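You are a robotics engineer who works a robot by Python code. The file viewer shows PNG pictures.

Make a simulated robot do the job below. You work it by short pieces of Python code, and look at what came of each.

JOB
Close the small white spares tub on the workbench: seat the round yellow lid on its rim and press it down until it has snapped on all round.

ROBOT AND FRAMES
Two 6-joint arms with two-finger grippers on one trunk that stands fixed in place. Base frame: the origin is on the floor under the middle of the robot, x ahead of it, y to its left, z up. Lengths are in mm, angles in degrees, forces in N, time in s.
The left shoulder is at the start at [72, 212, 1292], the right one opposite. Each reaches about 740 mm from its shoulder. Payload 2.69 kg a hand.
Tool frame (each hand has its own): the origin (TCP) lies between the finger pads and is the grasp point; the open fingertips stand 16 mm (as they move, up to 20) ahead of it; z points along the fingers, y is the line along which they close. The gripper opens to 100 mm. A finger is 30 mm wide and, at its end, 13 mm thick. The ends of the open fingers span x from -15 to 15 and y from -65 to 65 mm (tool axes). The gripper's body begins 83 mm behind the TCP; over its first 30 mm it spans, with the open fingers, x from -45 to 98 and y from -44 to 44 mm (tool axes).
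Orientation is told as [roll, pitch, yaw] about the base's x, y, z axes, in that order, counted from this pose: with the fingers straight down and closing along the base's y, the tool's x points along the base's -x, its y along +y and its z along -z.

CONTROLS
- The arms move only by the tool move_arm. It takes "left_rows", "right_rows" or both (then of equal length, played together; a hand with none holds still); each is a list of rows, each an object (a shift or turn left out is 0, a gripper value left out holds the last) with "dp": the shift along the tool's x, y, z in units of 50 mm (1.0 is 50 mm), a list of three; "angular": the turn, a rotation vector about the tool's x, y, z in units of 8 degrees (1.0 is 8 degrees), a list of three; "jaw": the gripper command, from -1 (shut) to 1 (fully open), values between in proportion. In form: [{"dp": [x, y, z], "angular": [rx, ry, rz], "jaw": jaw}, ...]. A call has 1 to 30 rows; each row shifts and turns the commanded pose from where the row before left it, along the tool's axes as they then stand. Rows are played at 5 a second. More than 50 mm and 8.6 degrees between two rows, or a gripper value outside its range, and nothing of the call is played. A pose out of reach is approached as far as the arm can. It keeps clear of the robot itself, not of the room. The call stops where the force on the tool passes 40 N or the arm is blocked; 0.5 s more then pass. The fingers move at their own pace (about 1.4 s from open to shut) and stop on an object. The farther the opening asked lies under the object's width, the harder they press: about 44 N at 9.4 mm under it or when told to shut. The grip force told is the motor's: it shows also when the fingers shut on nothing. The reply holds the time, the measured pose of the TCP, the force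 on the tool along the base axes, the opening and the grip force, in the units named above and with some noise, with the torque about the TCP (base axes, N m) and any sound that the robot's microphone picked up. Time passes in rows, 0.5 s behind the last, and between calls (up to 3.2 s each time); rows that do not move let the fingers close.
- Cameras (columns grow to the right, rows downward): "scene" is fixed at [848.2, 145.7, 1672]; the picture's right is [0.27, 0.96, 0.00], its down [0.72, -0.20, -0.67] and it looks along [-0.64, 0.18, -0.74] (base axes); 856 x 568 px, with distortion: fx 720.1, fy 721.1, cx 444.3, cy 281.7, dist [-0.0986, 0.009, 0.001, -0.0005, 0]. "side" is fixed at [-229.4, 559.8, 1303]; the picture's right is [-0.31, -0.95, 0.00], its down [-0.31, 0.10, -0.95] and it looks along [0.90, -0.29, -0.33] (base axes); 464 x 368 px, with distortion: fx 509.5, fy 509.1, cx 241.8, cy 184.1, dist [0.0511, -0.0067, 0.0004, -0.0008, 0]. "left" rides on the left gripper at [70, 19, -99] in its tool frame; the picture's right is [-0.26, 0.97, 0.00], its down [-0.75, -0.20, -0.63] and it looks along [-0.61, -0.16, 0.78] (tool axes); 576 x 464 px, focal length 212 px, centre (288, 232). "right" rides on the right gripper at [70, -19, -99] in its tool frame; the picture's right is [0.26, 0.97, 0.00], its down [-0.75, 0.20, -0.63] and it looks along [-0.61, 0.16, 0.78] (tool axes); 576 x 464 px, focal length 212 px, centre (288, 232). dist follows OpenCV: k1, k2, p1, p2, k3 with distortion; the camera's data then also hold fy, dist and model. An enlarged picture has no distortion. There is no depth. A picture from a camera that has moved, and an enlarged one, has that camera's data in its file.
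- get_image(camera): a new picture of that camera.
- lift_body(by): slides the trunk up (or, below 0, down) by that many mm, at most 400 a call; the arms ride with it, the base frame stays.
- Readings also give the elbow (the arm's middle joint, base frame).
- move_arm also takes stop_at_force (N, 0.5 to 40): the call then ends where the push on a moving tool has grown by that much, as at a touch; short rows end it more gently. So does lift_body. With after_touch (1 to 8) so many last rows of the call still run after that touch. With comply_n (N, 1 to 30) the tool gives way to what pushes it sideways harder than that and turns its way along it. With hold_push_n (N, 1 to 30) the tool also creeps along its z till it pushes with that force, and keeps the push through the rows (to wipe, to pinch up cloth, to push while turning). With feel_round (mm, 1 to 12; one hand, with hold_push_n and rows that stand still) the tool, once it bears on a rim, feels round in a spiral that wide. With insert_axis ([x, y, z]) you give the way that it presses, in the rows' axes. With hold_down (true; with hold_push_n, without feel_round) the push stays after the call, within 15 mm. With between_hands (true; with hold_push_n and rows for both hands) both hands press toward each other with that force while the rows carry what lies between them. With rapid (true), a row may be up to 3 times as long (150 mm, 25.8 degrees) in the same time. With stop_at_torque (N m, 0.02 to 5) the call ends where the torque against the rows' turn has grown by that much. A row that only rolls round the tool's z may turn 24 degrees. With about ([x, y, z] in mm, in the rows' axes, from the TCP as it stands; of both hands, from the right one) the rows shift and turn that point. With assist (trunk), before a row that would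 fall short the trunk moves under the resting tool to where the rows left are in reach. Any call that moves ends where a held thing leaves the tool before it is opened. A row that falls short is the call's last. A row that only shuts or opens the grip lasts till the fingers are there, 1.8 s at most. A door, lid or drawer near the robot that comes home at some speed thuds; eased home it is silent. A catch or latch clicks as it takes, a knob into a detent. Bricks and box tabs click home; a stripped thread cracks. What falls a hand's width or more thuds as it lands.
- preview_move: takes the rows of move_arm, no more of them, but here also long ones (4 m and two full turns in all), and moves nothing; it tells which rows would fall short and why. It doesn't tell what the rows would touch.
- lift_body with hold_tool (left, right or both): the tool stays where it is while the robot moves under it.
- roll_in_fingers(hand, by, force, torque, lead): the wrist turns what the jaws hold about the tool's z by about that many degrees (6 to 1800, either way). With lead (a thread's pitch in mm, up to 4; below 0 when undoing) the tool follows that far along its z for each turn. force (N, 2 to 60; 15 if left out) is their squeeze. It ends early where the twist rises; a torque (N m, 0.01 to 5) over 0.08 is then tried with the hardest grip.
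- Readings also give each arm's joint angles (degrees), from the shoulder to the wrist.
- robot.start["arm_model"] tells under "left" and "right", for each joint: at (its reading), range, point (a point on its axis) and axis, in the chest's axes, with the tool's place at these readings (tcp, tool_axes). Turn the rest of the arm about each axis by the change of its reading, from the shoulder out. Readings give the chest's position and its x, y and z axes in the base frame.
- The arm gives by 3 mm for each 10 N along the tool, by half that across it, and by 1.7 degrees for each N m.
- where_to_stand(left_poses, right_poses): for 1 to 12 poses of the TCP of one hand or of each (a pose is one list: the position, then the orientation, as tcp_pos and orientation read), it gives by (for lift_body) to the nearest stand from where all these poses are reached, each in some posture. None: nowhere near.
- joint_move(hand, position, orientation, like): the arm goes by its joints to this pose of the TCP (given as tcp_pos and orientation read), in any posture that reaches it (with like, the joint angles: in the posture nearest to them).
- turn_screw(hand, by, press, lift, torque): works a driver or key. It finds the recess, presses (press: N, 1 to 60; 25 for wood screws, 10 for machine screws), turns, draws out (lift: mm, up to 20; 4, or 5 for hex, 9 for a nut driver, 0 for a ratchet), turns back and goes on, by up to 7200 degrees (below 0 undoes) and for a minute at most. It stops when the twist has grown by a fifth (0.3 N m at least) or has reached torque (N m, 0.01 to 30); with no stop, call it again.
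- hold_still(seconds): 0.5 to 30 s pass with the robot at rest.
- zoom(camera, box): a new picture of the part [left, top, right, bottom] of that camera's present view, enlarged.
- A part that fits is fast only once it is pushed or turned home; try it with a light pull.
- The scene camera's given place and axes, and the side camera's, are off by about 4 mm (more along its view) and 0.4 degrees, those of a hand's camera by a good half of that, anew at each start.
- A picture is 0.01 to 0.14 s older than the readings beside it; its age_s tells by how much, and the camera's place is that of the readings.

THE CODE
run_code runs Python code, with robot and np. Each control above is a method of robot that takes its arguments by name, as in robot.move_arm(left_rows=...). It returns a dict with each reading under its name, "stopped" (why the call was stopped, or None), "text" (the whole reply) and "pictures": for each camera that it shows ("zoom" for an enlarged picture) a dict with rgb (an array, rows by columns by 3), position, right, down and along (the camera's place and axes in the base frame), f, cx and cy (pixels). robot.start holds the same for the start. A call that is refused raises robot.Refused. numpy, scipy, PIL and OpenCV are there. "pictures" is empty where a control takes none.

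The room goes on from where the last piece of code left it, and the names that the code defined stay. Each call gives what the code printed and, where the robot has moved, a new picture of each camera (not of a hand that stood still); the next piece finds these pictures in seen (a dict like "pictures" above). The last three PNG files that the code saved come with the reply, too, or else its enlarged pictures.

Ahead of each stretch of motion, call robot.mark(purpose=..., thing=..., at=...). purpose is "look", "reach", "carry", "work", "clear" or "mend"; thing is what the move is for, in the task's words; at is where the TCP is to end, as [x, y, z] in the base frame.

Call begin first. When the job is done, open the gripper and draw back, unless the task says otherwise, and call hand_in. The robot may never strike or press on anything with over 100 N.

Request:
begin()

```text
The code runs in /workdir/runs/start0.
time_s: 0.0
left_tcp_pos: [300.1, 360.8, 1170.8]
left_orientation: [0.0, 0.0, 0.1]
left_ft_force: [0.5, -0.5, 0.1]
left_torque: [-0.02, -0.02, -0.04]
left_opening: 99.9
left_grip_force: 0.2
left_joint angles: [5.5, 106.2, 0.0, 114.4, -73.0, 88.2, -155.0]
left_elbow: [102.4, 489.9, 1374.3]
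right_tcp_pos: [523.8, 61.4, 1212.1]
right_orientation: [0.0, 0.1, 0.0]
right_ft_force: [0.5, -0.3, -0.6]
right_torque: [0.01, -0.01, -0.01]
right_opening: 100.0
right_grip_force: 0.0
right_joint angles: [97.3, -3.0, 0.0, 25.4, -159.4, 114.7, -149.9]
right_elbow: [350.8, -94.5, 1342.4]
trunk travel left (down, up): [-850.0, 90.0]
chest position: [1.0, -0.1, 1291.9]
chest axes: [[1.0, 0.0004, -0.0002], [-0.0004, 1.0, -0.0002], [0.0002, 0.0002, 1.0]]
at 0 s; pictures: scene, right, left, side
```

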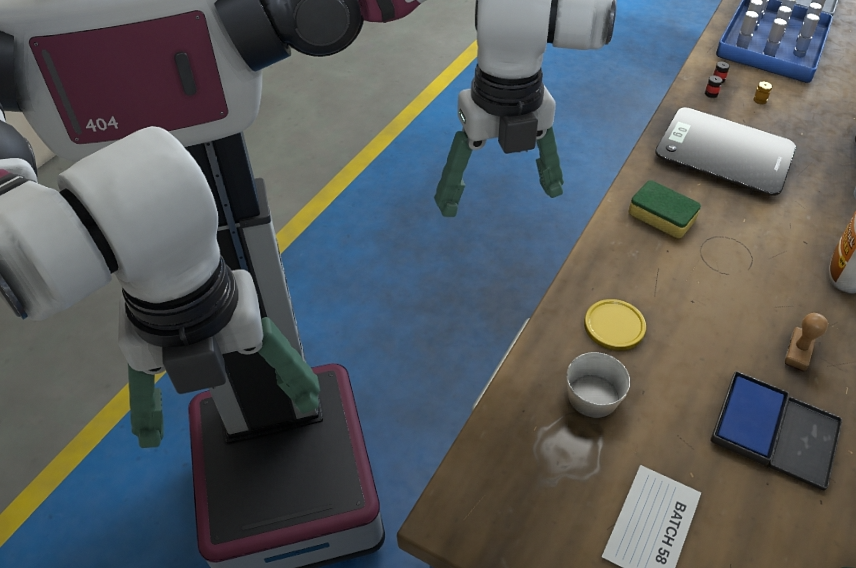

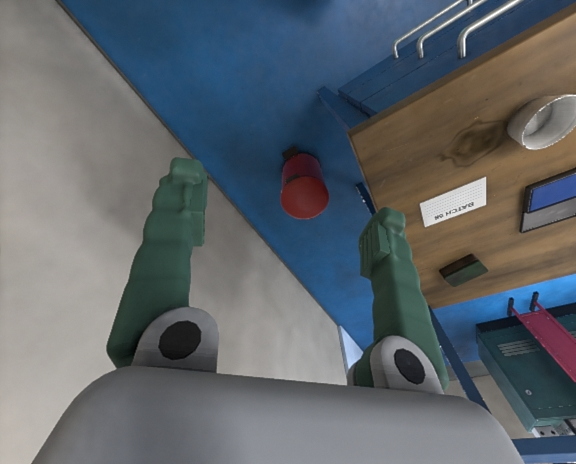

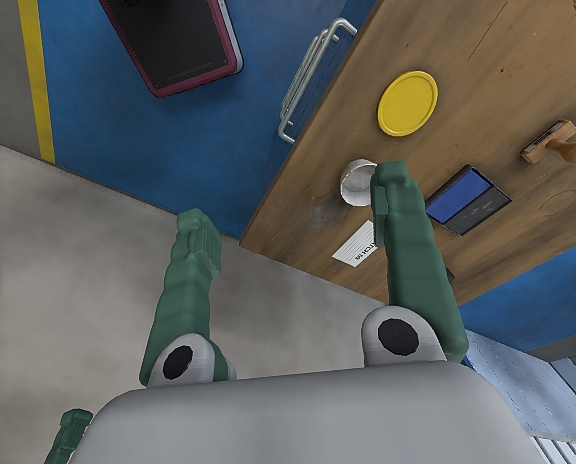

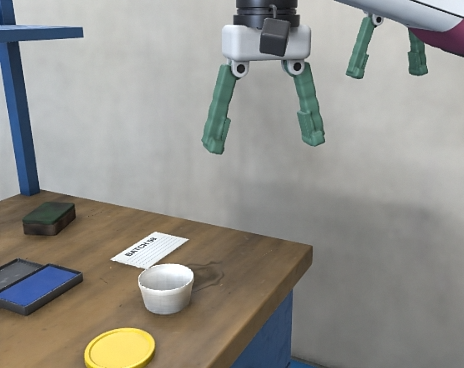

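```python
import pickle
from PIL import Image
print(robot.start.keys())
for k,v in robot.start['pictures'].items():
    print(k,{a:b for a,b in v.items() if a!='rgb'})
print(robot.start['arm_model'])
z1=robot.zoom(camera='scene',box=[545,285,675,425])
z2=robot.zoom(camera='side',box=[70,245,210,368])
z3=robot.zoom(camera='left',box=[320,55,460,215])
for z in (z1,z2,z3):
    print({a:(b if a!='rgb' else b.shape) for a,b in z['pictures']['zoom'].items()})
```

```text
dict_keys(['stopped', 'text', 'time_s', 'left_tcp_pos', 'left_orientation', 'left_ft_force', 'left_torque', 'left_opening', 'left_grip_force', 'left_joint angles', 'left_elbow', 'right_tcp_pos', 'right_orientation', 'right_ft_force', 'right_torque', 'right_opening', 'right_grip_force', 'right_joint angles', 'right_elbow', 'trunk travel left (down, up)', 'chest position', 'chest axes', 'pictures', 'arm_model'])
scene {'position': array([ 848.2,  145.7, 1672. ]), 'right': array([0.2685, 0.9633, 0.    ]), 'down': array([ 0.7162, -0.1997, -0.6687]), 'along': array([-0.6441,  0.1796, -0.7435]), 'f': 720.1, 'cx': 444.3, 'cy': 281.7, 'fy': 721.1, 'dist': array([-0.0986,  0.009 ,  0.001 , -0.0005,  0.    ]), 'model': 'radial', 'age_s': 0.036}
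right {'position': array([ 453.4,   41.3, 1310.2]), 'right': array([-0.2585,  0.9661,  0.0012]), 'down': array([0.7507, 0.2001, 0.6296]), 'along': array([ 0.6079,  0.1636, -0.777 ]), 'f': 212.3, 'cx': 288.0, 'cy': 232.0, 'age_s': 0.039}
left {'position': array([ 230.3,  379.7, 1270. ]), 'right': array([ 0.2557,  0.9667, -0.0014]), 'down': array([ 0.7514, -0.1978,  0.6296]), 'along': array([ 0.6083, -0.162 , -0.777 ]), 'f': 212.3, 'cx': 288.0, 'cy': 232.0, 'age_s': 0.032}
side {'position': array([-229.4,  559.8, 1303. ]), 'right': array([-0.3105, -0.9506,  0.    ]), 'down': array([-0.3093,  0.101 , -0.9456]), 'along': array([ 0.8988, -0.2936, -0.3254]), 'f': 509.5, 'cx': 241.8, 'cy': 184.1, 'fy': 509.1, 'dist': array([ 0.0511, -0.0067,  0.0004, -0.0008,  0.    ]), 'model': 'radial', 'age_s': 0.022}
{'left': {'at': [5.51, 106.21, 0.0, 114.35, -73.03, 88.2, -155.0], 'range': [[-66.0, 170.0], [-23.0, 147.0], [0.0, 0.0], [2.0, 144.0], [-164.0, 164.0], [-115.0, 115.0], [-172.0, 172.0]], 'point': [[69.8, 147.7, 0.1], [71.6, 211.9, 0.2], [71.8, 294.8, 24.3], [99.5, 487.4, 83.1], [179.1, 479.4, 88.8], [300.1, 360.3, 83.7], [300.1, 360.3, 28.7]], 'axis': [[0.0, -0.9553, -0.2957], [0.9954, -0.0284, 0.0919], [0.0, 0.0, 0.0], [0.0962, 0.2779, -0.9558], [-0.9061, 0.4218, 0.0315], [0.4221, 0.9066, 0.0007], [-0.0002, -0.0007, 1.0]], 'slides': [False, False, False, False, False, False, False], 'tcp': [300.1, 360.4, -121.3], 'tool_axes': [[-1.0, -0.0006, -0.0002], [-0.0006, 1.0, 0.0007], [0.0002, 0.0007, -1.0]]}, 'right': {'at': [97.34, -3.02, 0.0, 25.38, -159.41, 114.68, -149.92], 'range': [[-66.0, 170.0], [-23.0, 147.0], [0.0, 0.0], [2.0, 144.0], [-164.0, 164.0], [-115.0, 115.0], [-172.0, 172.0]], 'point': [[69.8, -148.3, 0.0], [88.6, -206.2, 20.5], [168.9, -174.7, 21.6], [352.8, -93.0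, 50.2], [426.2, -61.7, 58.2], [523.5, 60.5, 125.1], [523.5, 60.5, 70.1]], 'axis': [[0.0, -0.9554, 0.2953], [0.1278, -0.2929, -0.9476], [0.0, 0.0, 0.0], [0.3425, -0.8836, 0.3193], [0.7861, 0.4557, 0.4176], [-0.5016, 0.8651, 0.0002], [0.0, 0.0002, -1.0]], 'slides': [False, False, False, False, False, False, False], 'tcp': [523.5, 60.5, -79.9], 'tool_axes': [[-1.0, -0.0004, 0.0], [-0.0004, 1.0, 0.0002], [0.0, 0.0002, -1.0]]}}
{'position': array([ 848.2,  145.7, 1672. ]), 'right': array([0.2685, 0.9633, 0.    ]), 'down': array([ 0.7162, -0.1997, -0.6687]), 'along': array([-0.6441,  0.1796, -0.7435]), 'f': 2887.2, 'cx': -243.6, 'cy': -13.2, 'age_s': 0.036, 'rgb': (569, 856, 3)}
{'position': array([-229.4,  559.8, 1303. ]), 'right': array([-0.3105, -0.9506,  0.    ]), 'down': array([-0.3093,  0.101 , -0.9456]), 'along': array([ 0.8988, -0.2936, -0.3254]), 'f': 1558.4, 'cx': 541.0, 'cy': -185.2, 'age_s': 0.022, 'rgb': (374, 464, 3)}
{'position': array([ 230.3,  379.7, 1270. ]), 'right': array([ 0.2557,  0.9667, -0.0014]), 'down': array([ 0.7514, -0.1978,  0.6296]), 'along': array([ 0.6083, -0.162 , -0.777 ]), 'f': 615.8, 'cx': -7.8, 'cy': 513.3, 'age_s': 0.032, 'rgb': (464, 576, 3)}
at 0 s; pictures: 002_zoom.png, 003_zoom.png, 004_zoom.png
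```

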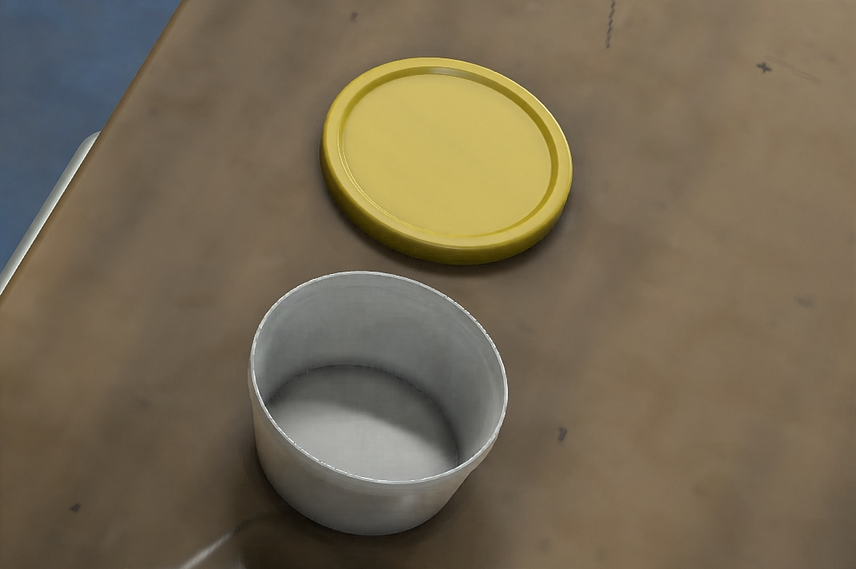

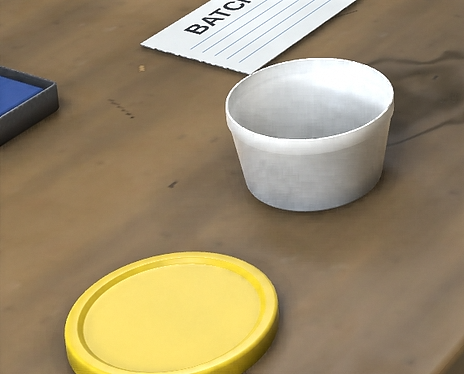

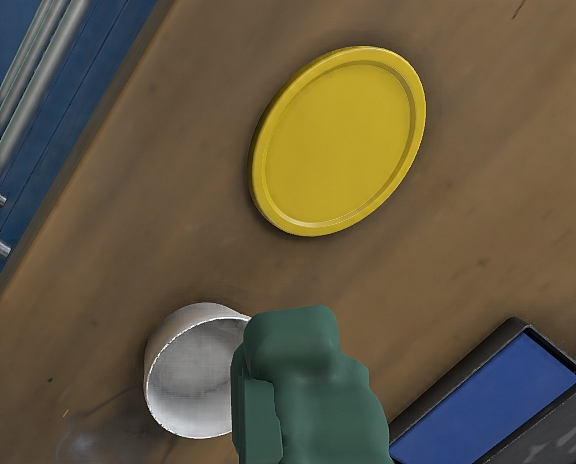

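```python
Z={}
def zm(name,cam,box):
    z=robot.zoom(camera=cam,box=box)['pictures']['zoom']
    Z[name]=z
    Image.fromarray(z['rgb']).save(f'{name}.png')
    return z
Z['s0']=z1['pictures']['zoom'];Z['d0']=z2['pictures']['zoom'];Z['l0']=z3['pictures']['zoom']
zm('s_lid','scene',[560,288,670,360])
zm('s_tub','scene',[545,345,655,425])
zm('d_tub','side',[125,255,205,320])
```

```text
at 0 s; pictures: s_lid.png, s_tub.png, d_tub.png
```

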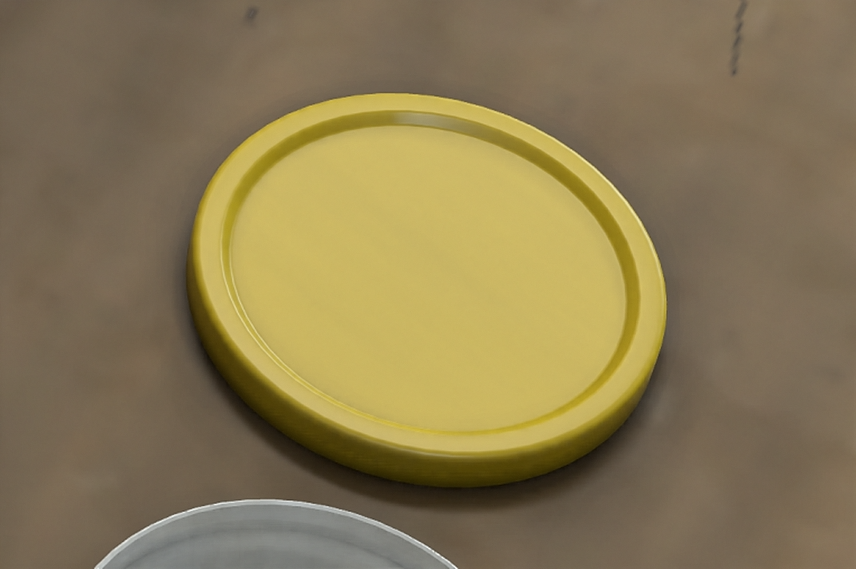

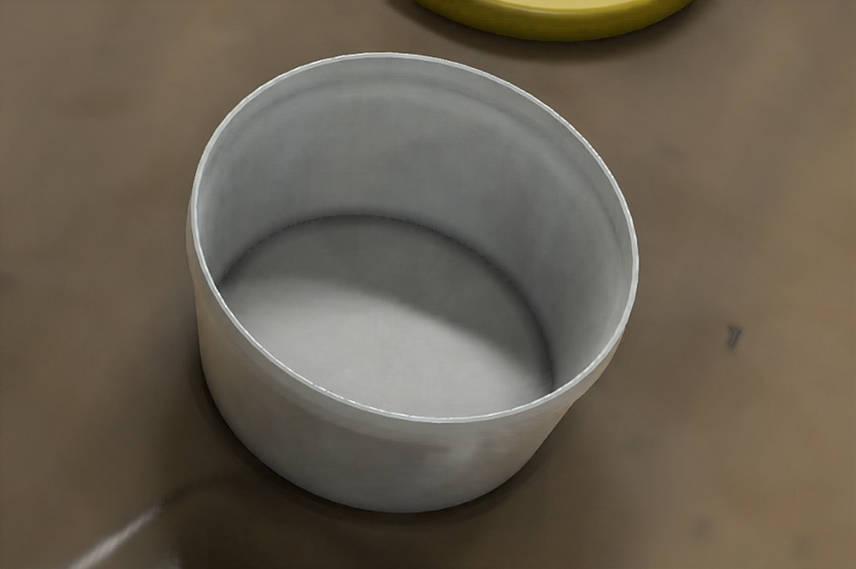

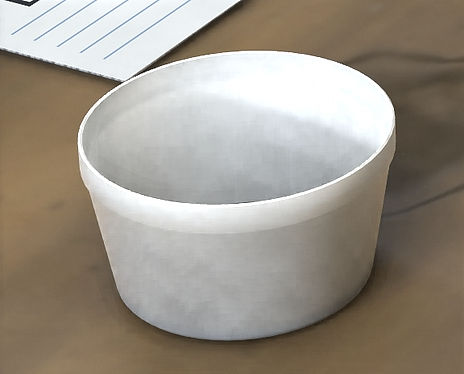

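```python
zm('d_lid','side',[75,310,165,368])
zm('l_lid','left',[360,60,455,145])
zm('r_tub','right',[490,85,576,160])
```

```text
at 0 s; pictures: d_lid.png, l_lid.png, r_tub.png
```

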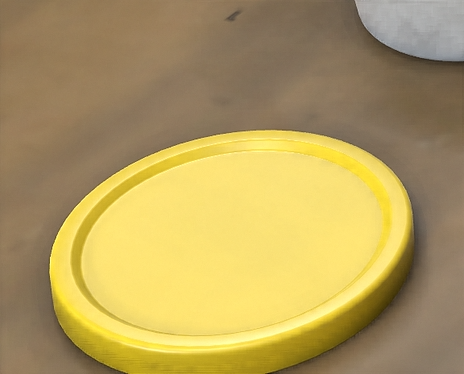

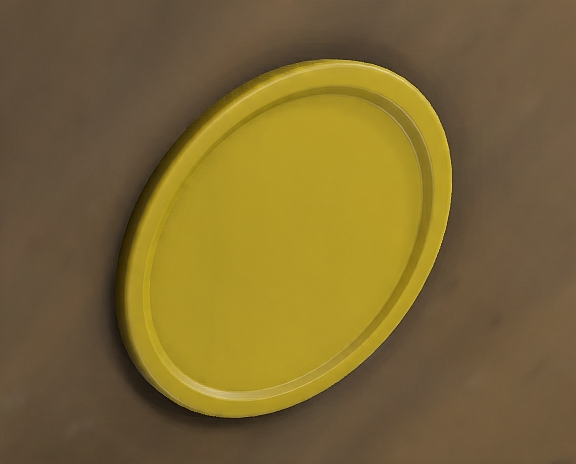

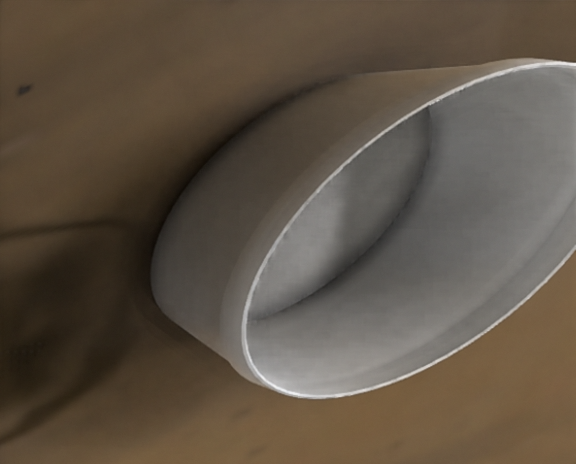

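```python
import cv2
from scipy.optimize import least_squares
from scipy import ndimage as ndi
def ray(c,u,v):
    d=c['along']+c['right']*(u-c['cx'])/c['f']+c['down']*(v-c['cy'])/c['f']
    return d/np.linalg.norm(d)
def proj(c,P):
    P=np.atleast_2d(P)-c['position']
    z=P@c['along']
    return np.stack([c['cx']+c['f']*(P@c['right'])/z,c['cy']+c['f']*(P@c['down'])/z],1)
def onz(c,pts,z):
    out=[]
    for u,v in pts:
        d=ray(c,u,v); out.append(c['position']+d*(z-c['position'][2])/d[2])
    return np.array(out)
def circfit(P):
    A=np.c_[2*P[:,0],2*P[:,1],np.ones(len(P))]
    s=np.linalg.lstsq(A,(P[:,:2]**2).sum(1),rcond=None)[0]
    r=np.sqrt(s[2]+s[0]**2+s[1]**2)
    return s[0],s[1],r,np.std(np.hypot(P[:,0]-s[0],P[:,1]-s[1]))
tub={'s_tub':[(380,53),(300,67),(235,108),(199,165),(192,210),(205,275),(250,343),(320,391),(400,417),(450,421),(520,411),(580,379),(625,320),(638,260),(620,190),(570,126),(500,80),(440,59)],
'd_tub':[(79,140),(92,108),(130,80),(190,58),(255,50),(320,58),(370,79),(394,115),(380,151),(330,183),(270,200),(210,205),(150,198),(100,176)],
'r_tub':[(244,330),(250,290),(285,225),(350,160),(430,102),(500,72),(550,62),(560,264),(500,323),(430,366),(360,393),(310,397),(265,380)]}
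lid={'s_lid':[(390,93),(300,108),(230,152),(195,225),(204,290),(260,372),(340,428),(450,454),(540,444),(615,402),(660,335),(664,280),(630,205),(560,142),(470,103)],
'd_lid':[(265,130),(190,141),(120,171),(70,214),(51,262),(70,305),(120,334),(200,348),(280,335),(350,303),(400,259),(412,220),(390,170),(330,138)],
'l_lid':[(330,60),(400,76),(440,122),(452,180),(437,260),(390,332),(320,391),(240,417),(180,402),(140,360),(125,300),(140,232),(185,148),(250,92)]}
for nm,S in (('tub',tub),('lid',lid)):
    for z in (940,960,980,1000,1020):
        print(nm,z,[ (k,np.round(circfit(onz(Z[k],p,z)),1).tolist()) for k,p in S.items()])
```

```text
tub 940 [('s_tub', [417.5, 462.2, 38.6, 0.1]), ('d_tub', [420.4, 461.4, 38.6, 0.2]), ('r_tub', [421.4, 468.4, 39.2, 0.4])]
tub 960 [('s_tub', [429.3, 453.6, 37.5, 0.1]), ('d_tub', [384.6, 466.8, 36.5, 0.2]), ('r_tub', [423.1, 445.3, 37.1, 0.4])]
tub 980 [('s_tub', [441.1, 444.9, 36.5, 0.1]), ('d_tub', [348.8, 472.3, 34.4, 0.2]), ('r_tub', [424.8, 422.2, 35.0, 0.3])]
tub 1000 [('s_tub', [452.8, 436.3, 35.4, 0.1]), ('d_tub', [313.0, 477.7, 32.2, 0.2]), ('r_tub', [426.6, 399.2, 32.8, 0.3])]
tub 1020 [('s_tub', [464.6, 427.6, 34.4, 0.1]), ('d_tub', [277.2, 483.1, 30.1, 0.2]), ('r_tub', [428.3, 376.1, 30.7, 0.3])]
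lid 940 [('s_lid', [342.5, 519.4, 39.5, 0.3]), ('d_lid', [276.4, 538.3, 37.9, 0.4]), ('l_lid', [318.4, 522.1, 37.9, 0.3])]
lid 960 [('s_lid', [356.3, 509.2, 38.4, 0.2]), ('d_lid', [248.5, 539.5, 35.9, 0.4]), ('l_lid', [313.1, 513.5, 35.6, 0.3])]
lid 980 [('s_lid', [370.1, 499.0, 37.3, 0.2]), ('d_lid', [220.7, 540.7, 33.8, 0.3]), ('l_lid', [307.8, 504.9, 33.3, 0.2])]
lid 1000 [('s_lid', [384.0, 488.7, 36.2, 0.2]), ('d_lid', [192.8, 541.8, 31.7, 0.3]), ('l_lid', [302.4, 496.2, 31.0, 0.2])]
lid 1020 [('s_lid', [397.8, 478.5, 35.2, 0.2]), ('d_lid', [164.9, 543.0, 29.6, 0.3]), ('l_lid', [297.1, 487.6, 28.7, 0.2])]
at 0 s; pictures: none, as the robot has not moved
```

```python
def jfit(S,x0):
    def res(x):
        r=[]
        for k,p in S.items():
            P=onz(Z[k],p,x[2]); r+=list(np.hypot(P[:,0]-x[0],P[:,1]-x[1])-x[3])
        return r
    s=least_squares(res,x0); return s.x,np.std(s.fun)
print(jfit(tub,[420,463,942,38.5]))
print(jfit(lid,[322,535,910,41]))
for z in (905,908,911,914):
    print('lid',z,[ (k,np.round(circfit(onz(Z[k],p,z)),1).tolist()) for k,p in lid.items()])
for z in (938,941,944,947):
    print('tub',z,[ (k,np.round(circfit(onz(Z[k],p,z)),1).tolist()) for k,p in tub.items()])
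# bottoms: keep same axis per camera, solve z and r
def bottom(k,pts,cx,cy,x0):
    def res(x):
        P=onz(Z[k],pts,x[0]); return np.hypot(P[:,0]-cx,P[:,1]-cy)-x[1]
    s=least_squares(res,x0); return s.x,np.std(s.fun)
c=circfit(onz(Z['s_tub'],tub['s_tub'],942))
print('tub bottom s',bottom('s_tub',[(203,365),(225,420),(270,468),(330,500),(400,513),(460,506),(515,477)],c[0],c[1],[900,33]))
c=circfit(onz(Z['d_tub'],tub['d_tub'],942))
print('tub bottom d',bottom('d_tub',[(122,298),(150,323),(190,337),(230,341),(290,333),(340,311),(368,280)],c[0],c[1],[900,33]))
c=circfit(onz(Z['s_lid'],lid['s_lid'],910))
print('lid bottom s',bottom('s_lid',[(190,305),(210,360),(260,416),(330,461),(400,482),(460,487),(540,474),(600,445),(640,400)],c[0],c[1],[900,41]))
c=circfit(onz(Z['d_lid'],lid['d_lid'],910))
print('lid bottom d',bottom('d_lid',[(54,305),(70,338),(100,361),(130,373),(270,372),(330,350),(380,313),(408,272)],c[0],c[1],[900,41]))
```

```text
(array([419.18877215, 463.22848892, 941.77845506,  38.66320397]), np.float64(2.0878815304488954))
(array([322.64743837, 535.9184081 , 908.09517723,  41.35604844]), np.float64(2.108589898195447))
lid 905 [('s_lid', [318.3, 537.2, 41.3, 0.3]), ('d_lid', [325.2, 536.2, 41.6, 0.4]), ('l_lid', [327.8, 537.2, 41.9, 0.3])]
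lid 908 [('s_lid', [320.4, 535.7, 41.2, 0.3]), ('d_lid', [321.0, 536.4, 41.3, 0.4]), ('l_lid', [327.0, 535.9, 41.6, 0.3])]
lid 911 [('s_lid', [322.5, 534.2, 41.0, 0.3]), ('d_lid', [316.8, 536.6, 41.0, 0.4]), ('l_lid', [326.2, 534.6, 41.2, 0.3])]
lid 914 [('s_lid', [324.5, 532.6, 40.9, 0.3]), ('d_lid', [312.6, 536.7, 40.7, 0.4]), ('l_lid', [325.4, 533.3, 40.9, 0.3])]
tub 938 [('s_tub', [416.4, 463.1, 38.7, 0.1]), ('d_tub', [424.0, 460.9, 38.8, 0.2]), ('r_tub', [421.2, 470.7, 39.4, 0.4])]
tub 941 [('s_tub', [418.1, 461.8, 38.5, 0.1]), ('d_tub', [418.6, 461.7, 38.5, 0.2]), ('r_tub', [421.5, 467.2, 39.1, 0.4])]
tub 944 [('s_tub', [419.9, 460.5, 38.4, 0.1]), ('d_tub', [413.2, 462.5, 38.2, 0.2]), ('r_tub', [421.7, 463.8, 38.8, 0.4])]
tub 947 [('s_tub', [421.6, 459.2, 38.2, 0.1]), ('d_tub', [407.9, 463.3, 37.9, 0.2]), ('r_tub', [422.0, 460.3, 38.5, 0.4])]
tub bottom s (array([901.89694742,  31.97207165]), np.float64(0.2024839396647617))
tub bottom d (array([900.58621473,  31.53020251]), np.float64(0.20655273563183976))
lid bottom s (array([901.10633997,  41.66676584]), np.float64(0.19692358481829786))
lid bottom d (array([901.66647335,  41.79135217]), np.float64(0.25971703258339707))
at 0 s; pictures: none, as the robot has not moved
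```

```python
zm('d_f','side',[185,40,345,170])
zm('s_f','scene',[410,100,590,230])
zm('s_f2','scene',[100,290,350,460])
```

```text
at 0 s; pictures: d_f.png, s_f.png, s_f2.png
```

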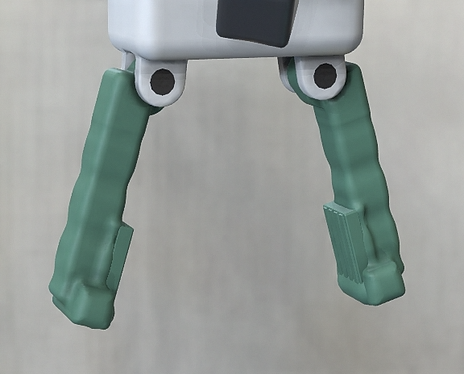

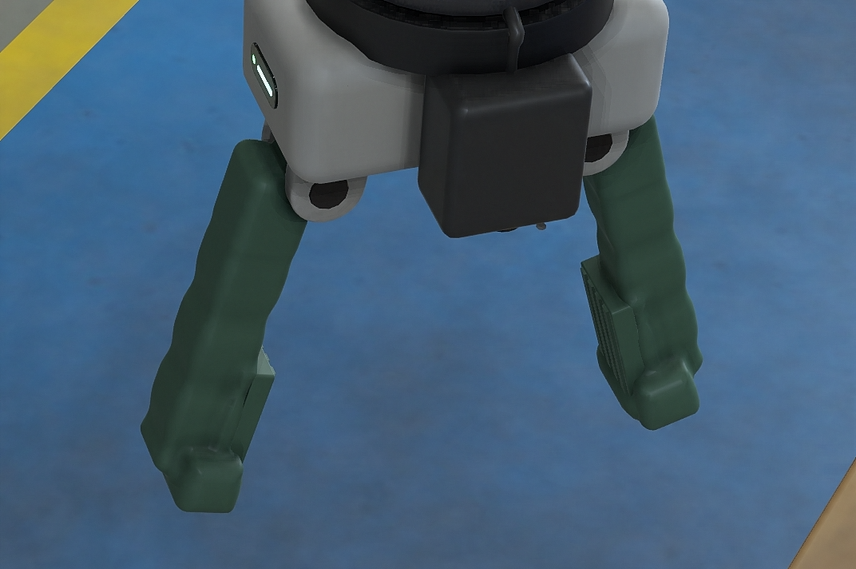

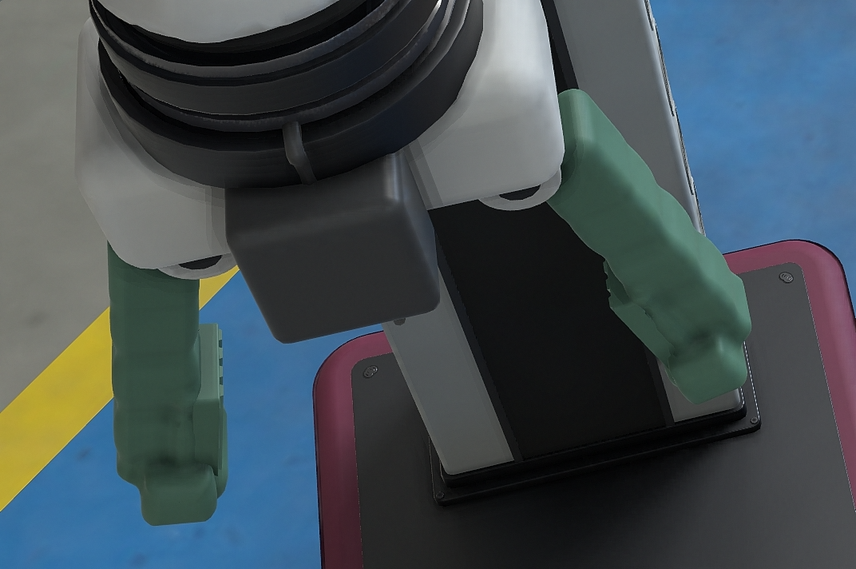

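```python
from scipy.spatial.transform import Rotation as Rot
R0=np.diag([-1.,1,-1])
def Rm(o): return Rot.from_euler('xyz',o,degrees=True).as_matrix()@R0
def rows_path(p0,o0,poses,jaws=None):
    rows=[];p=np.array(p0,float);R=Rm(o0)
    for i,(q,o) in enumerate(poses):
        R1=Rm(o);q=np.array(q,float)
        r={'dp':(R.T@(q-p)/50).tolist(),'angular':(Rot.from_matrix(R.T@R1).as_rotvec(degrees=True)/8).tolist()}
        if jaws is not None and jaws[i] is not None: r['jaw']=float(jaws[i])
        rows.append(r);p=q;R=R1
    return rows
st=robot.start
for yaw in (0,20,-20):
    rows=rows_path(st['left_tcp_pos'],st['left_orientation'],[([323,535,1000],[0,0,yaw]),([323,535,920],[0,0,yaw]),([370,500,990],[0,0,yaw]),([420,462,955],[0,0,yaw])])
    print(yaw,robot.preview_move(left_rows=rows)['text'])
zm('l_f1','left',[140,195,260,300])
zm('r_f1','right',[140,145,260,260])
zm('d_f2','side',[285,100,340,155])
```

```text
0 left hand would fall short: row 1, 2, 3, 4 (row 1: the arm can't take that pose from this posture; short by 232.0 mm and 0.0 degrees; another posture of the arm reaches the last pose; with assist the robot looks for a place from which the rows are in reach)
20 left hand would fall short: row 1, 2, 3 (row 1: the arm can't take that pose from this posture; short by 233.0 mm and 19.0 degrees; another posture of the arm reaches the last pose; with assist the robot looks for a place from which the rows are in reach)
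-20 left hand would fall short: row 1, 2, 3, 4 (row 1: the arm can't take that pose from this posture; short by 233.0 mm and 19.0 degrees; another posture of the arm reaches the last pose; with assist the robot looks for a place from which the rows are in reach)
at 0 s; pictures: scene, side, l_f1.png, r_f1.png, d_f2.png
```

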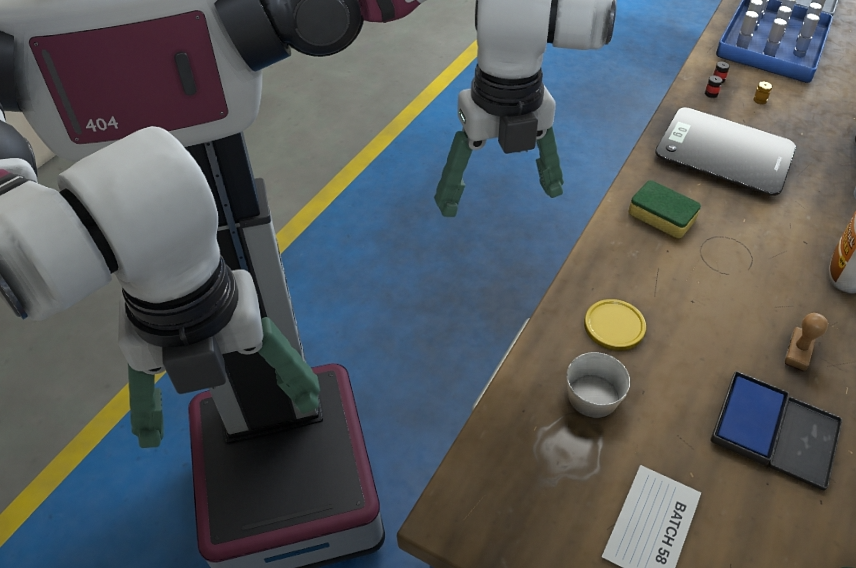

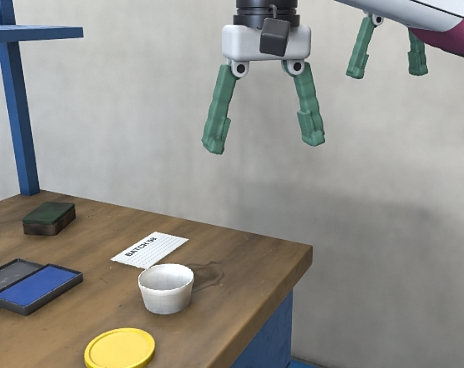

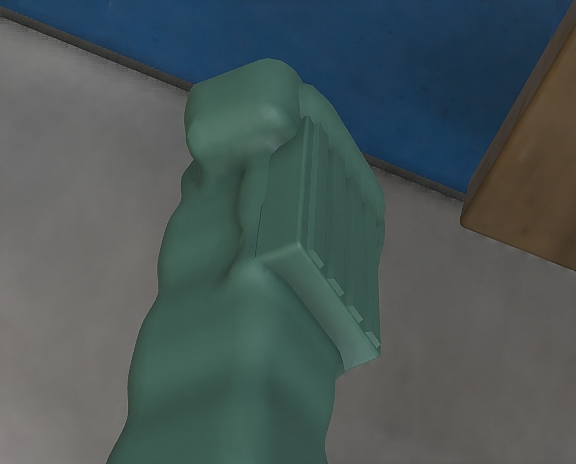

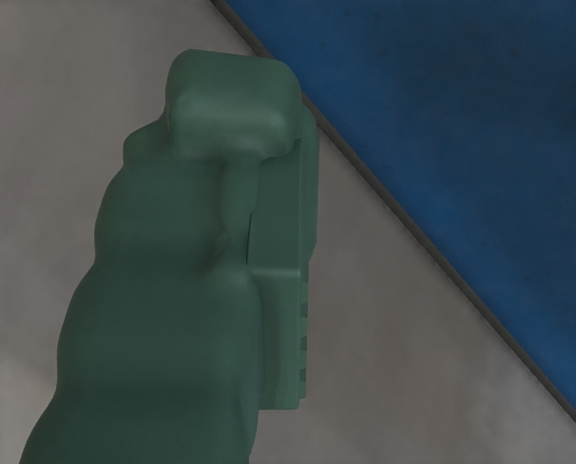

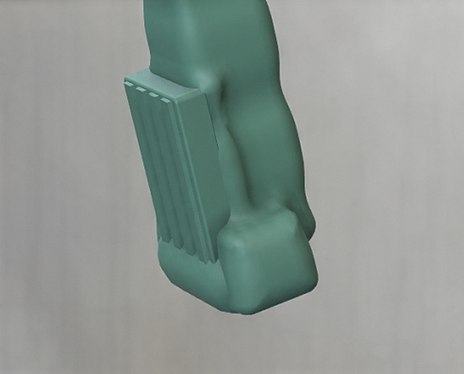

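```python
M=st['arm_model']['left']
def fk(q,chest=np.array([1.,0,1292]),M=M):
    R=np.eye(3);t=np.zeros(3);pts=[]
    for i in range(7):
        a=np.array(M['axis'][i]);p=np.array(M['point'][i])
        pts.append(R@p+t+chest)
        if np.linalg.norm(a)<.5: continue
        Ri=Rot.from_rotvec(a/np.linalg.norm(a)*np.radians(q[i]-M['at'][i])).as_matrix()
        t=t+R@(p-Ri@p);R=R@Ri
    return R@np.array(M['tcp'])+t+chest,R@np.array(M['tool_axes']).T,pts
idx=[0,1,3,4,5,6]
def ik(p,o,q0,chest):
    def res(x):
        q=np.zeros(7);q[idx]=x
        P,R,_=fk(q,chest)
        return np.r_[P-p,200*Rot.from_matrix(R@Rm(o).T).as_rotvec()]
    s=least_squares(res,np.array(q0)[idx]);q=np.zeros(7);q[idx]=s.x
    return q,np.linalg.norm(s.fun)
for dz in (0,-100,-150,-200,-250,-300):
    print('dz',dz)
    q=np.array(M['at']);ch=np.array([1.,0,1292+dz])
    p=np.array([300,361,1171.+dz])
    for tgt in ([323,535,1000],[323,535,920],[420,462,990],[420,462,955]):
        tgt=np.array(tgt,float)
        for s in np.linspace(0,1,8)[1:]:
            q,e=ik(p+(tgt-p)*s,[0,0,0],q,ch)
        p=tgt
        print('  ',tgt,q.round(0),round(e,1),fk(q,ch)[2][3].round(0))
print(robot.where_to_stand(left_poses=[[323,535,1000,0,0,0],[323,535,920,0,0,0],[420,462,990,0,0,0],[420,462,955,0,0,0]])['text'])
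```

```text
dz 0
   [ 323.  535. 1000.] [ -75.  135.    0.   80.   -8.   33. -232.] 0.0 [ 189.  449. 1388.]
   [323. 535. 920.] [ -96.  150.    0.   80.   40.   24. -267.] 0.0 [ 243.  422. 1331.]
   [420. 462. 990.] [ -80.  157.    0.   75.   12.   35. -230.] 0.0 [ 272.  383. 1373.]
   [420. 462. 955.] [ -87.  160.    0.   73.   23.   32. -237.] 0.0 [ 284.  375. 1346.]
dz -100
   [ 323.  535. 1000.] [ -39.  118.    0.   77.  -50.   61. -206.] 0.0 [ 115.  473. 1304.]
   [323. 535. 920.] [ -69.  132.    0.   79.  -18.   37. -225.] 0.0 [ 174.  454. 1297.]
   [420. 462. 990.] [ -60.  148.    0.   75.  -13.   48. -213.] 0.0 [ 230.  398. 1331.]
   [420. 462. 955.] [ -67.  150.    0.   76.   -6.   43. -218.] 0.0 [ 245.  394. 1314.]
dz -150
   [ 323.  535. 1000.] [ -13.  108.    0.   74.  -69.   83. -199.] 2.0 [  94.  488. 1225.]
   [323. 535. 920.] [ -52.  124.    0.   78.  -39.   51. -212.] 0.0 [ 136.  465. 1258.]
   [420. 462. 990.] [ -52.  145.    0.   73.  -20.   57. -209.] 0.0 [ 212.  400. 1300.]
   [420. 462. 955.] [ -58.  147.    0.   75.  -15.   51. -212.] 0.0 [ 224.  399. 1288.]
dz -200
   [ 323.  535. 1000.] [  -3.  108.    0.   70.  -72.   94. -200.] 3.9 [  98.  485. 1181.]
   [323. 535. 920.] [ -10.  101.    0.   76.  -77.   84. -197.] 0.0 [  90.  495. 1144.]
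   [420. 462. 990.] [  44.   72.    0.   70. -116.  125. -188.] 0.0 [ 217.  466. 1071.]
   [420. 462. 955.] [  38.   71.    0.   72. -115.  120. -187.] 0.0 [ 207.  468. 1054.]
dz -250
   [ 323.  535. 1000.] [  15.  105.    0.   66.  -82.  109. -200.] 0.0 [ 105.  488. 1124.]
   [323. 535. 920.] [  -9.  108.    0.   72.  -70.   88. -200.] 3.6 [  96.  487. 1127.]
   [420. 462. 990.] [  53.   73.    0.   66. -121.  132. -191.] 0.0 [ 233.  459. 1048.]
   [420. 462. 955.] [  46.   73.    0.   69. -117.  127. -189.] 0.0 [ 221.  464. 1029.]
dz -300
   [ 323.  535. 1000.] [  -8.  124.    0.   58.  -57.  100. -209.] 0.0 [ 107.  453. 1147.]
   [323. 535. 920.] [   1.  109.    0.   68.  -73.   99. -200.] 2.8 [  99.  484. 1085.]
   [420. 462. 990.] [  65.   72.    0.   60. -130.  139. -197.] 0.0 [ 249.  447. 1029.]
   [420. 462. 955.] [  57.   73.    0.   64. -123.  134. -193.] 0.0 [ 238.  456. 1007.]
by: -100.0
at 0 s; pictures: scene, side
```

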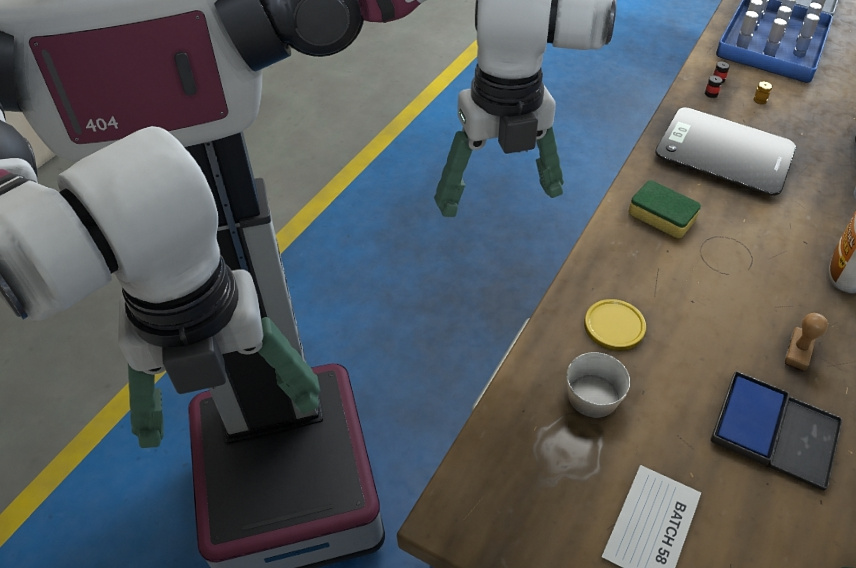

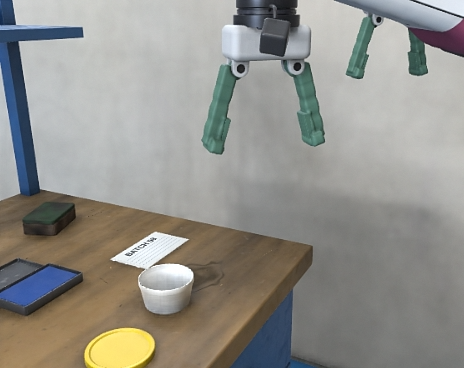

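```python
rng=np.array(M['range'])
def smin(q,ch):
    P,R,_=fk(q,ch);J=[]
    for i in idx:
        q2=q.copy();q2[i]+=0.01
        P2,R2,_=fk(q2,ch)
        J.append(np.r_[P2-P,200*Rot.from_matrix(R2@R.T).as_rotvec()]/np.radians(0.01))
    J=np.array(J).T
    return np.linalg.svd(J)[1][-1]*np.sign(np.linalg.det(J))
print('start',smin(np.array(M['at']),np.array([1.,0,1292])))
rs=np.random.default_rng(0)
def allik(p,o,ch,n=25):
    sols=[]
    for k in range(n):
        q0=rs.uniform(rng[:,0],rng[:,1]+1e-9)
        q,e=ik(np.array(p,float),o,q0,ch)
        q=(q+180)%360-180
        if e<0.1 and np.all(q[:6]>=rng[:6,0]-1e-6) and np.all(q[:6]<=rng[:6,1]+1e-6) and not any(np.abs(q-s).max()<1 for s in sols): sols.append(q)
    return sols
for dz in (-100,-130,-160,-200,-250):
    ch=np.array([1.,0,1292+dz])
    for tgt in ([323,535,1000],[323,535,920],[420,462,955]):
        print(dz,tgt)
        for q in allik(tgt,[0,0,60],ch): print('     ',q.round(0),round(smin(q,ch),1),fk(q,ch)[2][3].round(0))
```

```text
start 0.7147767038345446
-100 [323, 535, 1000]
      [ -39.  118.    0.   77.  -50.   61. -146.] 25.5 [ 115.  473. 1304.]
      [  -7.   96.    0.   76.  -82.   85. -136.] -25.5 [  89.  499. 1222.]
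-100 [323, 535, 920]
      [  -3.   82.    0.   74.  -97.   85. -136.] -53.4 [  90.  497. 1150.]
      [ -9.  83.   0. 104.  82. -84.  71.] 42.6 [  78.  498. 1155.]
-100 [420, 462, 955]
      [  26.   65.    0.   73. -119.  107. -128.] -73.0 [ 189.  463. 1103.]
-130 [323, 535, 1000]
      [ -22.  111.    0.   76.  -64.   75. -141.] 7.9 [  96.  484. 1255.]
      [ -12.  104.    0.   75.  -73.   82. -138.] -7.8 [  91.  492. 1229.]
-130 [323, 535, 920]
      [-11.  92.   0. 105.  90. -79.  72.] 30.8 [  80.  500. 1171.]
      [ -59.  127.    0.   78.  -31.   45. -157.] 38.8 [ 152.  460. 1276.]
      [-56. 141.   0.  94. 150. -34.  40.] -16.3 [ 204.  417. 1306.]
      [  -4.   87.    0.   76.  -92.   85. -136.] -44.2 [  89.  500. 1145.]
-130 [420, 462, 955]
      [  29.   67.    0.   74. -117.  111. -127.] -70.2 [ 193.  466. 1088.]
-160 [323, 535, 1000]
-160 [323, 535, 920]
      [  -6.   92.    0.   76.  -86.   85. -136.] -33.6 [  89.  500. 1142.]
      [-17. 105.   0. 105. 101. -71.  70.] 14.9 [  88.  492. 1198.]
      [-39. 128.   0. 101. 125. -46.  58.] -11.0 [ 145.  449. 1276.]
      [ -48.  122.    0.   77.  -43.   54. -150.] 32.3 [ 129.  468. 1248.]
-160 [420, 462, 955]
      [  32.   69.    0.   73. -116.  114. -127.] -67.6 [ 199.  468. 1074.]
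      [ -56.  146.    0.   74.  -17.   53. -151.] 57.7 [ 221.  400. 1282.]
-200 [323, 535, 1000]
-200 [323, 535, 920]
      [ -29.  114.    0.   76.  -58.   69. -143.] 15.6 [ 102.  479. 1195.]
      [ -10.  101.    0.   76.  -77.   84. -137.] -15.4 [  90.  495. 1144.]
-200 [420, 462, 955]
      [ -49.  145.    0.   72.  -21.   60. -148.] 57.1 [ 207.  401. 1255.]
-250 [323, 535, 1000]
      [   1.  113.    0.   66.  -69.  100. -142.] 9.9 [  98.  477. 1155.]
      [  15.  105.    0.   66.  -82.  109. -140.] -9.8 [ 105.  487. 1124.]
-250 [323, 535, 920]
-250 [420, 462, 955]
      [ -43.  144.    0.   68.  -24.   70. -147.] 56.1 [ 195.  398. 1218.]
at 0 s; pictures: none, as the robot has not moved
```

```python
for dz in (0,-40,-70,-100):
    ch=np.array([1.,0,1292+dz])
    q=np.array([-3,82,0,74,-97,85,-136.])
    for tgt in ([323,535,920],[323,535,1000],[370,500,1000],[420,462,1000],[420,462,955],[420,462,1050],[380,440,1060]):
        q,e=ik(np.array(tgt,float),[0,0,60],q,ch)
        print(dz,tgt,q.round(0),round(e,1),round(smin(q,ch),1),fk(q,ch)[2][3].round(0))
print(robot.where_to_stand(left_poses=[[323,535,1000,0,0,60],[323,535,920,0,0,60],[420,462,1000,0,0,60],[420,462,955,0,0,60]])['text'])
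```

```text
0 [323, 535, 920] [   0.   66.    0.   65. -112.   80. -143.] 0.0 -72.0 [  99.  475. 1175.]
0 [323, 535, 1000] [  -3.   78.    0.   73. -100.   84. -137.] 0.0 -58.8 [  91.  494. 1233.]
0 [370, 500, 1000] [  10.   70.    0.   73. -112.   94. -133.] 0.0 -70.1 [ 133.  479. 1199.]
0 [420, 462, 1000] [  22.   60.    0.   70. -124.  101. -130.] 0.0 -77.5 [ 184.  453. 1175.]
0 [420, 462, 955] [  21.   56.    0.   66. -128.   96. -133.] 0.0 -78.7 [ 182.  442. 1153.]
0 [420, 462, 1050] [  26.   65.    0.   73. -119.  107. -128.] 0.0 -73.4 [ 188.  462. 1200.]
0 [380, 440, 1060] [  17.   71.    0.   87. -109.  105. -118.] 0.0 -67.7 [ 151.  479. 1213.]
-40 [323, 535, 920] [  -1.   72.    0.   70. -106.   83. -140.] 0.0 -67.5 [  94.  486. 1163.]
-40 [323, 535, 1000] [  -4.   85.    0.   75.  -94.   85. -136.] 0.0 -47.4 [  90.  499. 1227.]
-40 [370, 500, 1000] [  12.   74.    0.   75. -108.   97. -131.] 0.0 -63.7 [ 134.  486. 1184.]
-40 [420, 462, 1000] [  25.   64.    0.   73. -120.  106. -129.] 0.0 -74.3 [ 187.  460. 1155.]
-40 [420, 462, 955] [  22.   59.    0.   70. -124.  101. -131.] 0.0 -77.7 [ 184.  452. 1132.]
-40 [420, 462, 1050] [  29.   68.    0.   74. -117.  111. -127.] 0.0 -69.7 [ 194.  466. 1181.]
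-40 [380, 440, 1060] [  20.   75.    0.   87. -105.  109. -117.] 0.0 -61.9 [ 157.  484. 1196.]
-70 [323, 535, 920] [  -2.   77.    0.   73. -102.   84. -138.] 0.0 -61.3 [  92.  492. 1156.]
-70 [323, 535, 1000] [  -5.   91.    0.   76.  -88.   85. -136.] 0.0 -37.4 [  89.  500. 1223.]
-70 [370, 500, 1000] [  14.   78.    0.   76. -104.  100. -130.] 0.0 -58.8 [ 135.  490. 1172.]
-70 [420, 462, 1000] [  27.   66.    0.   73. -118.  109. -128.] 0.0 -71.6 [ 191.  464. 1140.]
-70 [420, 462, 955] [  24.   62.    0.   72. -121.  104. -129.] 0.0 -75.6 [ 186.  458. 1117.]
-70 [420, 462, 1050] [  33.   70.    0.   73. -116.  115. -127.] 0.0 -67.2 [ 199.  468. 1166.]
-70 [380, 440, 1060] [  24.   77.    0.   87. -103.  112. -116.] 0.0 -58.6 [ 162.  485. 1182.]
-100 [323, 535, 920] [  -3.   82.    0.   74.  -97.   85. -136.] 0.0 -53.4 [  90.  497. 1150.]
-100 [323, 535, 1000] [  -7.   96.    0.   76.  -82.   85. -136.] 0.0 -25.5 [  89.  499. 1222.]
-100 [370, 500, 1000] [  16.   81.    0.   76. -102.  103. -129.] 0.0 -54.1 [ 137.  492. 1159.]
-100 [420, 462, 1000] [  31.   68.    0.   74. -116.  113. -127.] 0.0 -68.8 [ 196.  467. 1126.]
-100 [420, 462, 955] [  26.   65.    0.   73. -119.  107. -128.] 0.0 -73.0 [ 189.  463. 1103.]
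-100 [420, 462, 1050] [  37.   71.    0.   72. -115.  119. -127.] 0.0 -64.9 [ 206.  468. 1151.]
-100 [380, 440, 1060] [  28.   79.    0.   85. -101.  116. -116.] 0.0 -56.5 [ 169.  485. 1166.]
by: -100.0
at 0 s; pictures: scene, side
```

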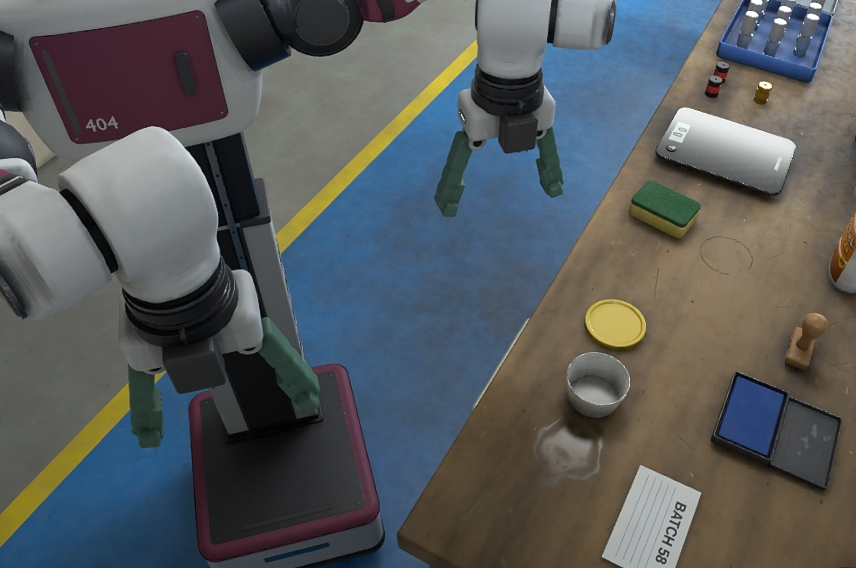

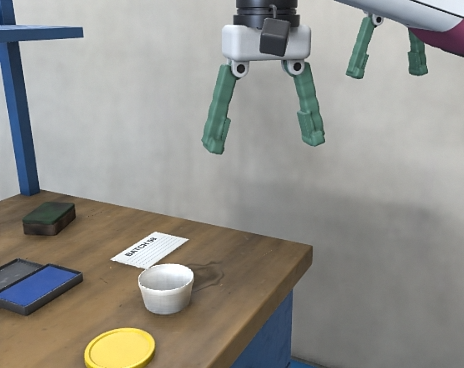

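```python
def mj(n): 
    t=np.linspace(0,1,n+1)[1:]; return 10*t**3-15*t**4+6*t**5
def cs(n):
    t=np.linspace(0,1,n+1)[1:]; return (1-np.cos(np.pi*t))/2
def line(p0,o0,p1,o1,n,prof=cs):
    p0,p1,o0,o1=[np.array(a,float) for a in (p0,p1,o0,o1)]
    return [(p0+(p1-p0)*s,o0+(o1-o0)*s) for s in prof(n)]
p0=st['left_tcp_pos'];o0=st['left_orientation']
poses=line(p0,o0,[323,535,1000],[0,0,60],12)+line([323,535,1000],[0,0,60],[323,535,920],[0,0,60],4)+line([323,535,920],[0,0,60],[323,535,990],[0,0,60],3)+line([323,535,990],[0,0,60],[420,462,990],[0,0,60],5)+line([420,462,990],[0,0,60],[420,462,950],[0,0,60],2)
print(robot.preview_move(left_rows=rows_path(p0,o0,poses))['text'])
for p in [[323,535,1000,0,0,60],[323,535,920,0,0,60],[420,462,1000,0,0,60],[420,462,955,0,0,60]]:
    print(p,robot.where_to_stand(left_poses=[p])['text'])
q=np.array(M['at']);q[1]-=3;q[4]-=3;ch=np.array([1.,0,1292])
for p,o in poses[:12]:
    q,e=ik(p,o,q,ch);print(p.round(0),o.round(0),q.round(0),round(e,1),round(smin(q,ch),1))
```

```text
left hand would fall short: row 2, 4 (row 2: the arm can't take that pose from this posture; short by 9.0 mm and 2.0 degrees; another posture of the arm reaches the last pose; with assist the robot looks for a place from which the rows are in reach)
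[323, 535, 1000, 0, 0, 60] by: 0.0
[323, 535, 920, 0, 0, 60] by: -100.0
[420, 462, 1000, 0, 0, 60] by: -100.0
[420, 462, 955, 0, 0, 60] by: -100.0
[ 300.  364. 1168.] [0. 0. 1.] [   5.  106.    0.  114.  -73.   88. -154.] 1.4 0.0
[ 302.  372. 1159.] [0. 0. 4.] [   2.  106.    0.  112.  -74.   86. -154.] 3.0 0.0
[ 303.  386. 1146.] [0. 0. 9.] [  -2.  107.    0.  110.  -75.   83. -152.] 4.7 0.0
[ 306.  404. 1128.] [ 0.  0. 15.] [  -8.  107.    0.  107.  -76.   79. -151.] 5.3 0.0
[ 309.  425. 1108.] [ 0.  0. 22.] [ -14.  107.    0.  103.  -75.   74. -149.] 3.7 0.0
[ 312.  448. 1085.] [ 0.  0. 30.] [ -15.  103.    0.   99.  -79.   74. -146.] 0.0 -9.5
[ 315.  470. 1063.] [ 0.  0. 38.] [ -10.   94.    0.   93.  -86.   80. -142.] 0.0 -29.3
[ 317.  491. 1043.] [ 0.  0. 45.] [  -8.   88.    0.   87.  -91.   82. -140.] 0.0 -41.5
[ 320.  509. 1025.] [ 0.  0. 51.] [  -6.   84.    0.   82.  -95.   84. -139.] 0.0 -50.0
[ 321.  523. 1011.] [ 0.  0. 56.] [  -4.   81.    0.   77.  -98.   84. -138.] 0.0 -55.3
[ 323.  532. 1003.] [ 0.  0. 59.] [  -3.   79.    0.   74. -100.   84. -137.] 0.0 -58.0
[ 323.  535. 1000.] [ 0.  0. 60.] [  -3.   78.    0.   73. -100.   84. -137.] 0.0 -58.8
at 0 s; pictures: scene, side
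```

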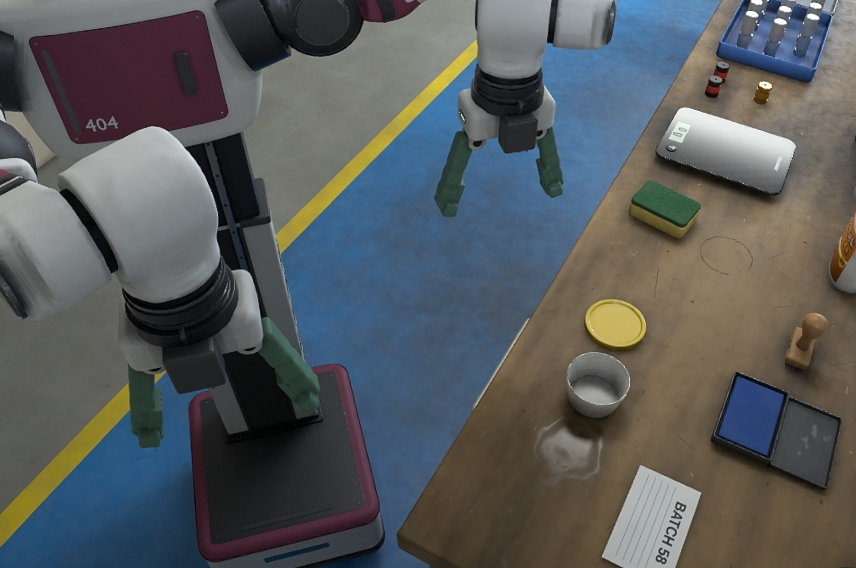

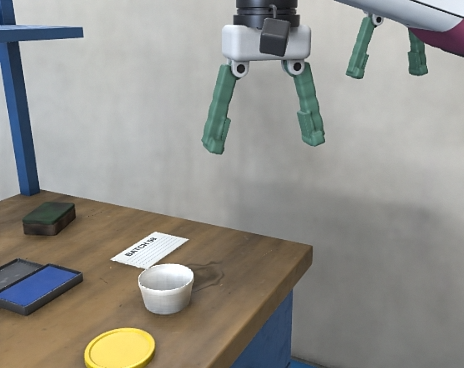

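```python
ch=np.array([1.,0,1292])
tgt=[323,535.5,985]
qB,e=ik(np.array(tgt,float),[0,0,60],np.array([-3,78,0,73,-100,84,-137.]),ch)
for s in np.linspace(0,1,6):
    print(fk(np.array(M['at'])*(1-s)+qB*s,ch)[0].round(0))
robot.mark(purpose='reach',thing='round yellow lid',at=tgt)
r=robot.joint_move(hand='left',position=tgt,orientation=[0,0,60],like=qB.tolist())
print(r['text'])
```

```text
[ 301.  360. 1171.]
[ 331.  394. 1149.]
[ 349.  431. 1120.]
[ 355.  469. 1082.]
[ 346.  506. 1037.]
[323. 535. 985.]
time_s: 1.7
left_tcp_pos: [322.4, 536.5, 985.4]
left_orientation: [-0.1, -0.1, 60.0]
left_ft_force: [-0.5, 0.1, -0.3]
left_torque: [0.01, 0.01, 0.04]
left_opening: 99.9
left_grip_force: 0.1
left_joint angles: [-2.1, 76.2, 0.0, 72.0, -102.5, 83.8, -138.1]
left_elbow: [89.3, 491.2, 1220.0]
right_tcp_pos: [523.9, 61.4, 1212.0]
right_orientation: [0.0, 0.1, 0.1]
right_ft_force: [0.5, 0.0, 0.1]
right_torque: [-0.02, -0.01, 0.0]
right_opening: 100.0
right_grip_force: 0.2
right_joint angles: [97.8, -2.9, 0.0, 24.7, -159.3, 114.4, -150.0]
right_elbow: [353.4, -92.4, 1344.3]
trunk travel left (down, up): [-850.0, 90.0]
chest position: [0.6, 0.6, 1290.3]
chest axes: [[1.0, 0.0001, -0.0001], [-0.0001, 1.0, -0.0001], [0.0001, 0.0001, 1.0]]
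at 2 s; pictures: scene, left, side
```

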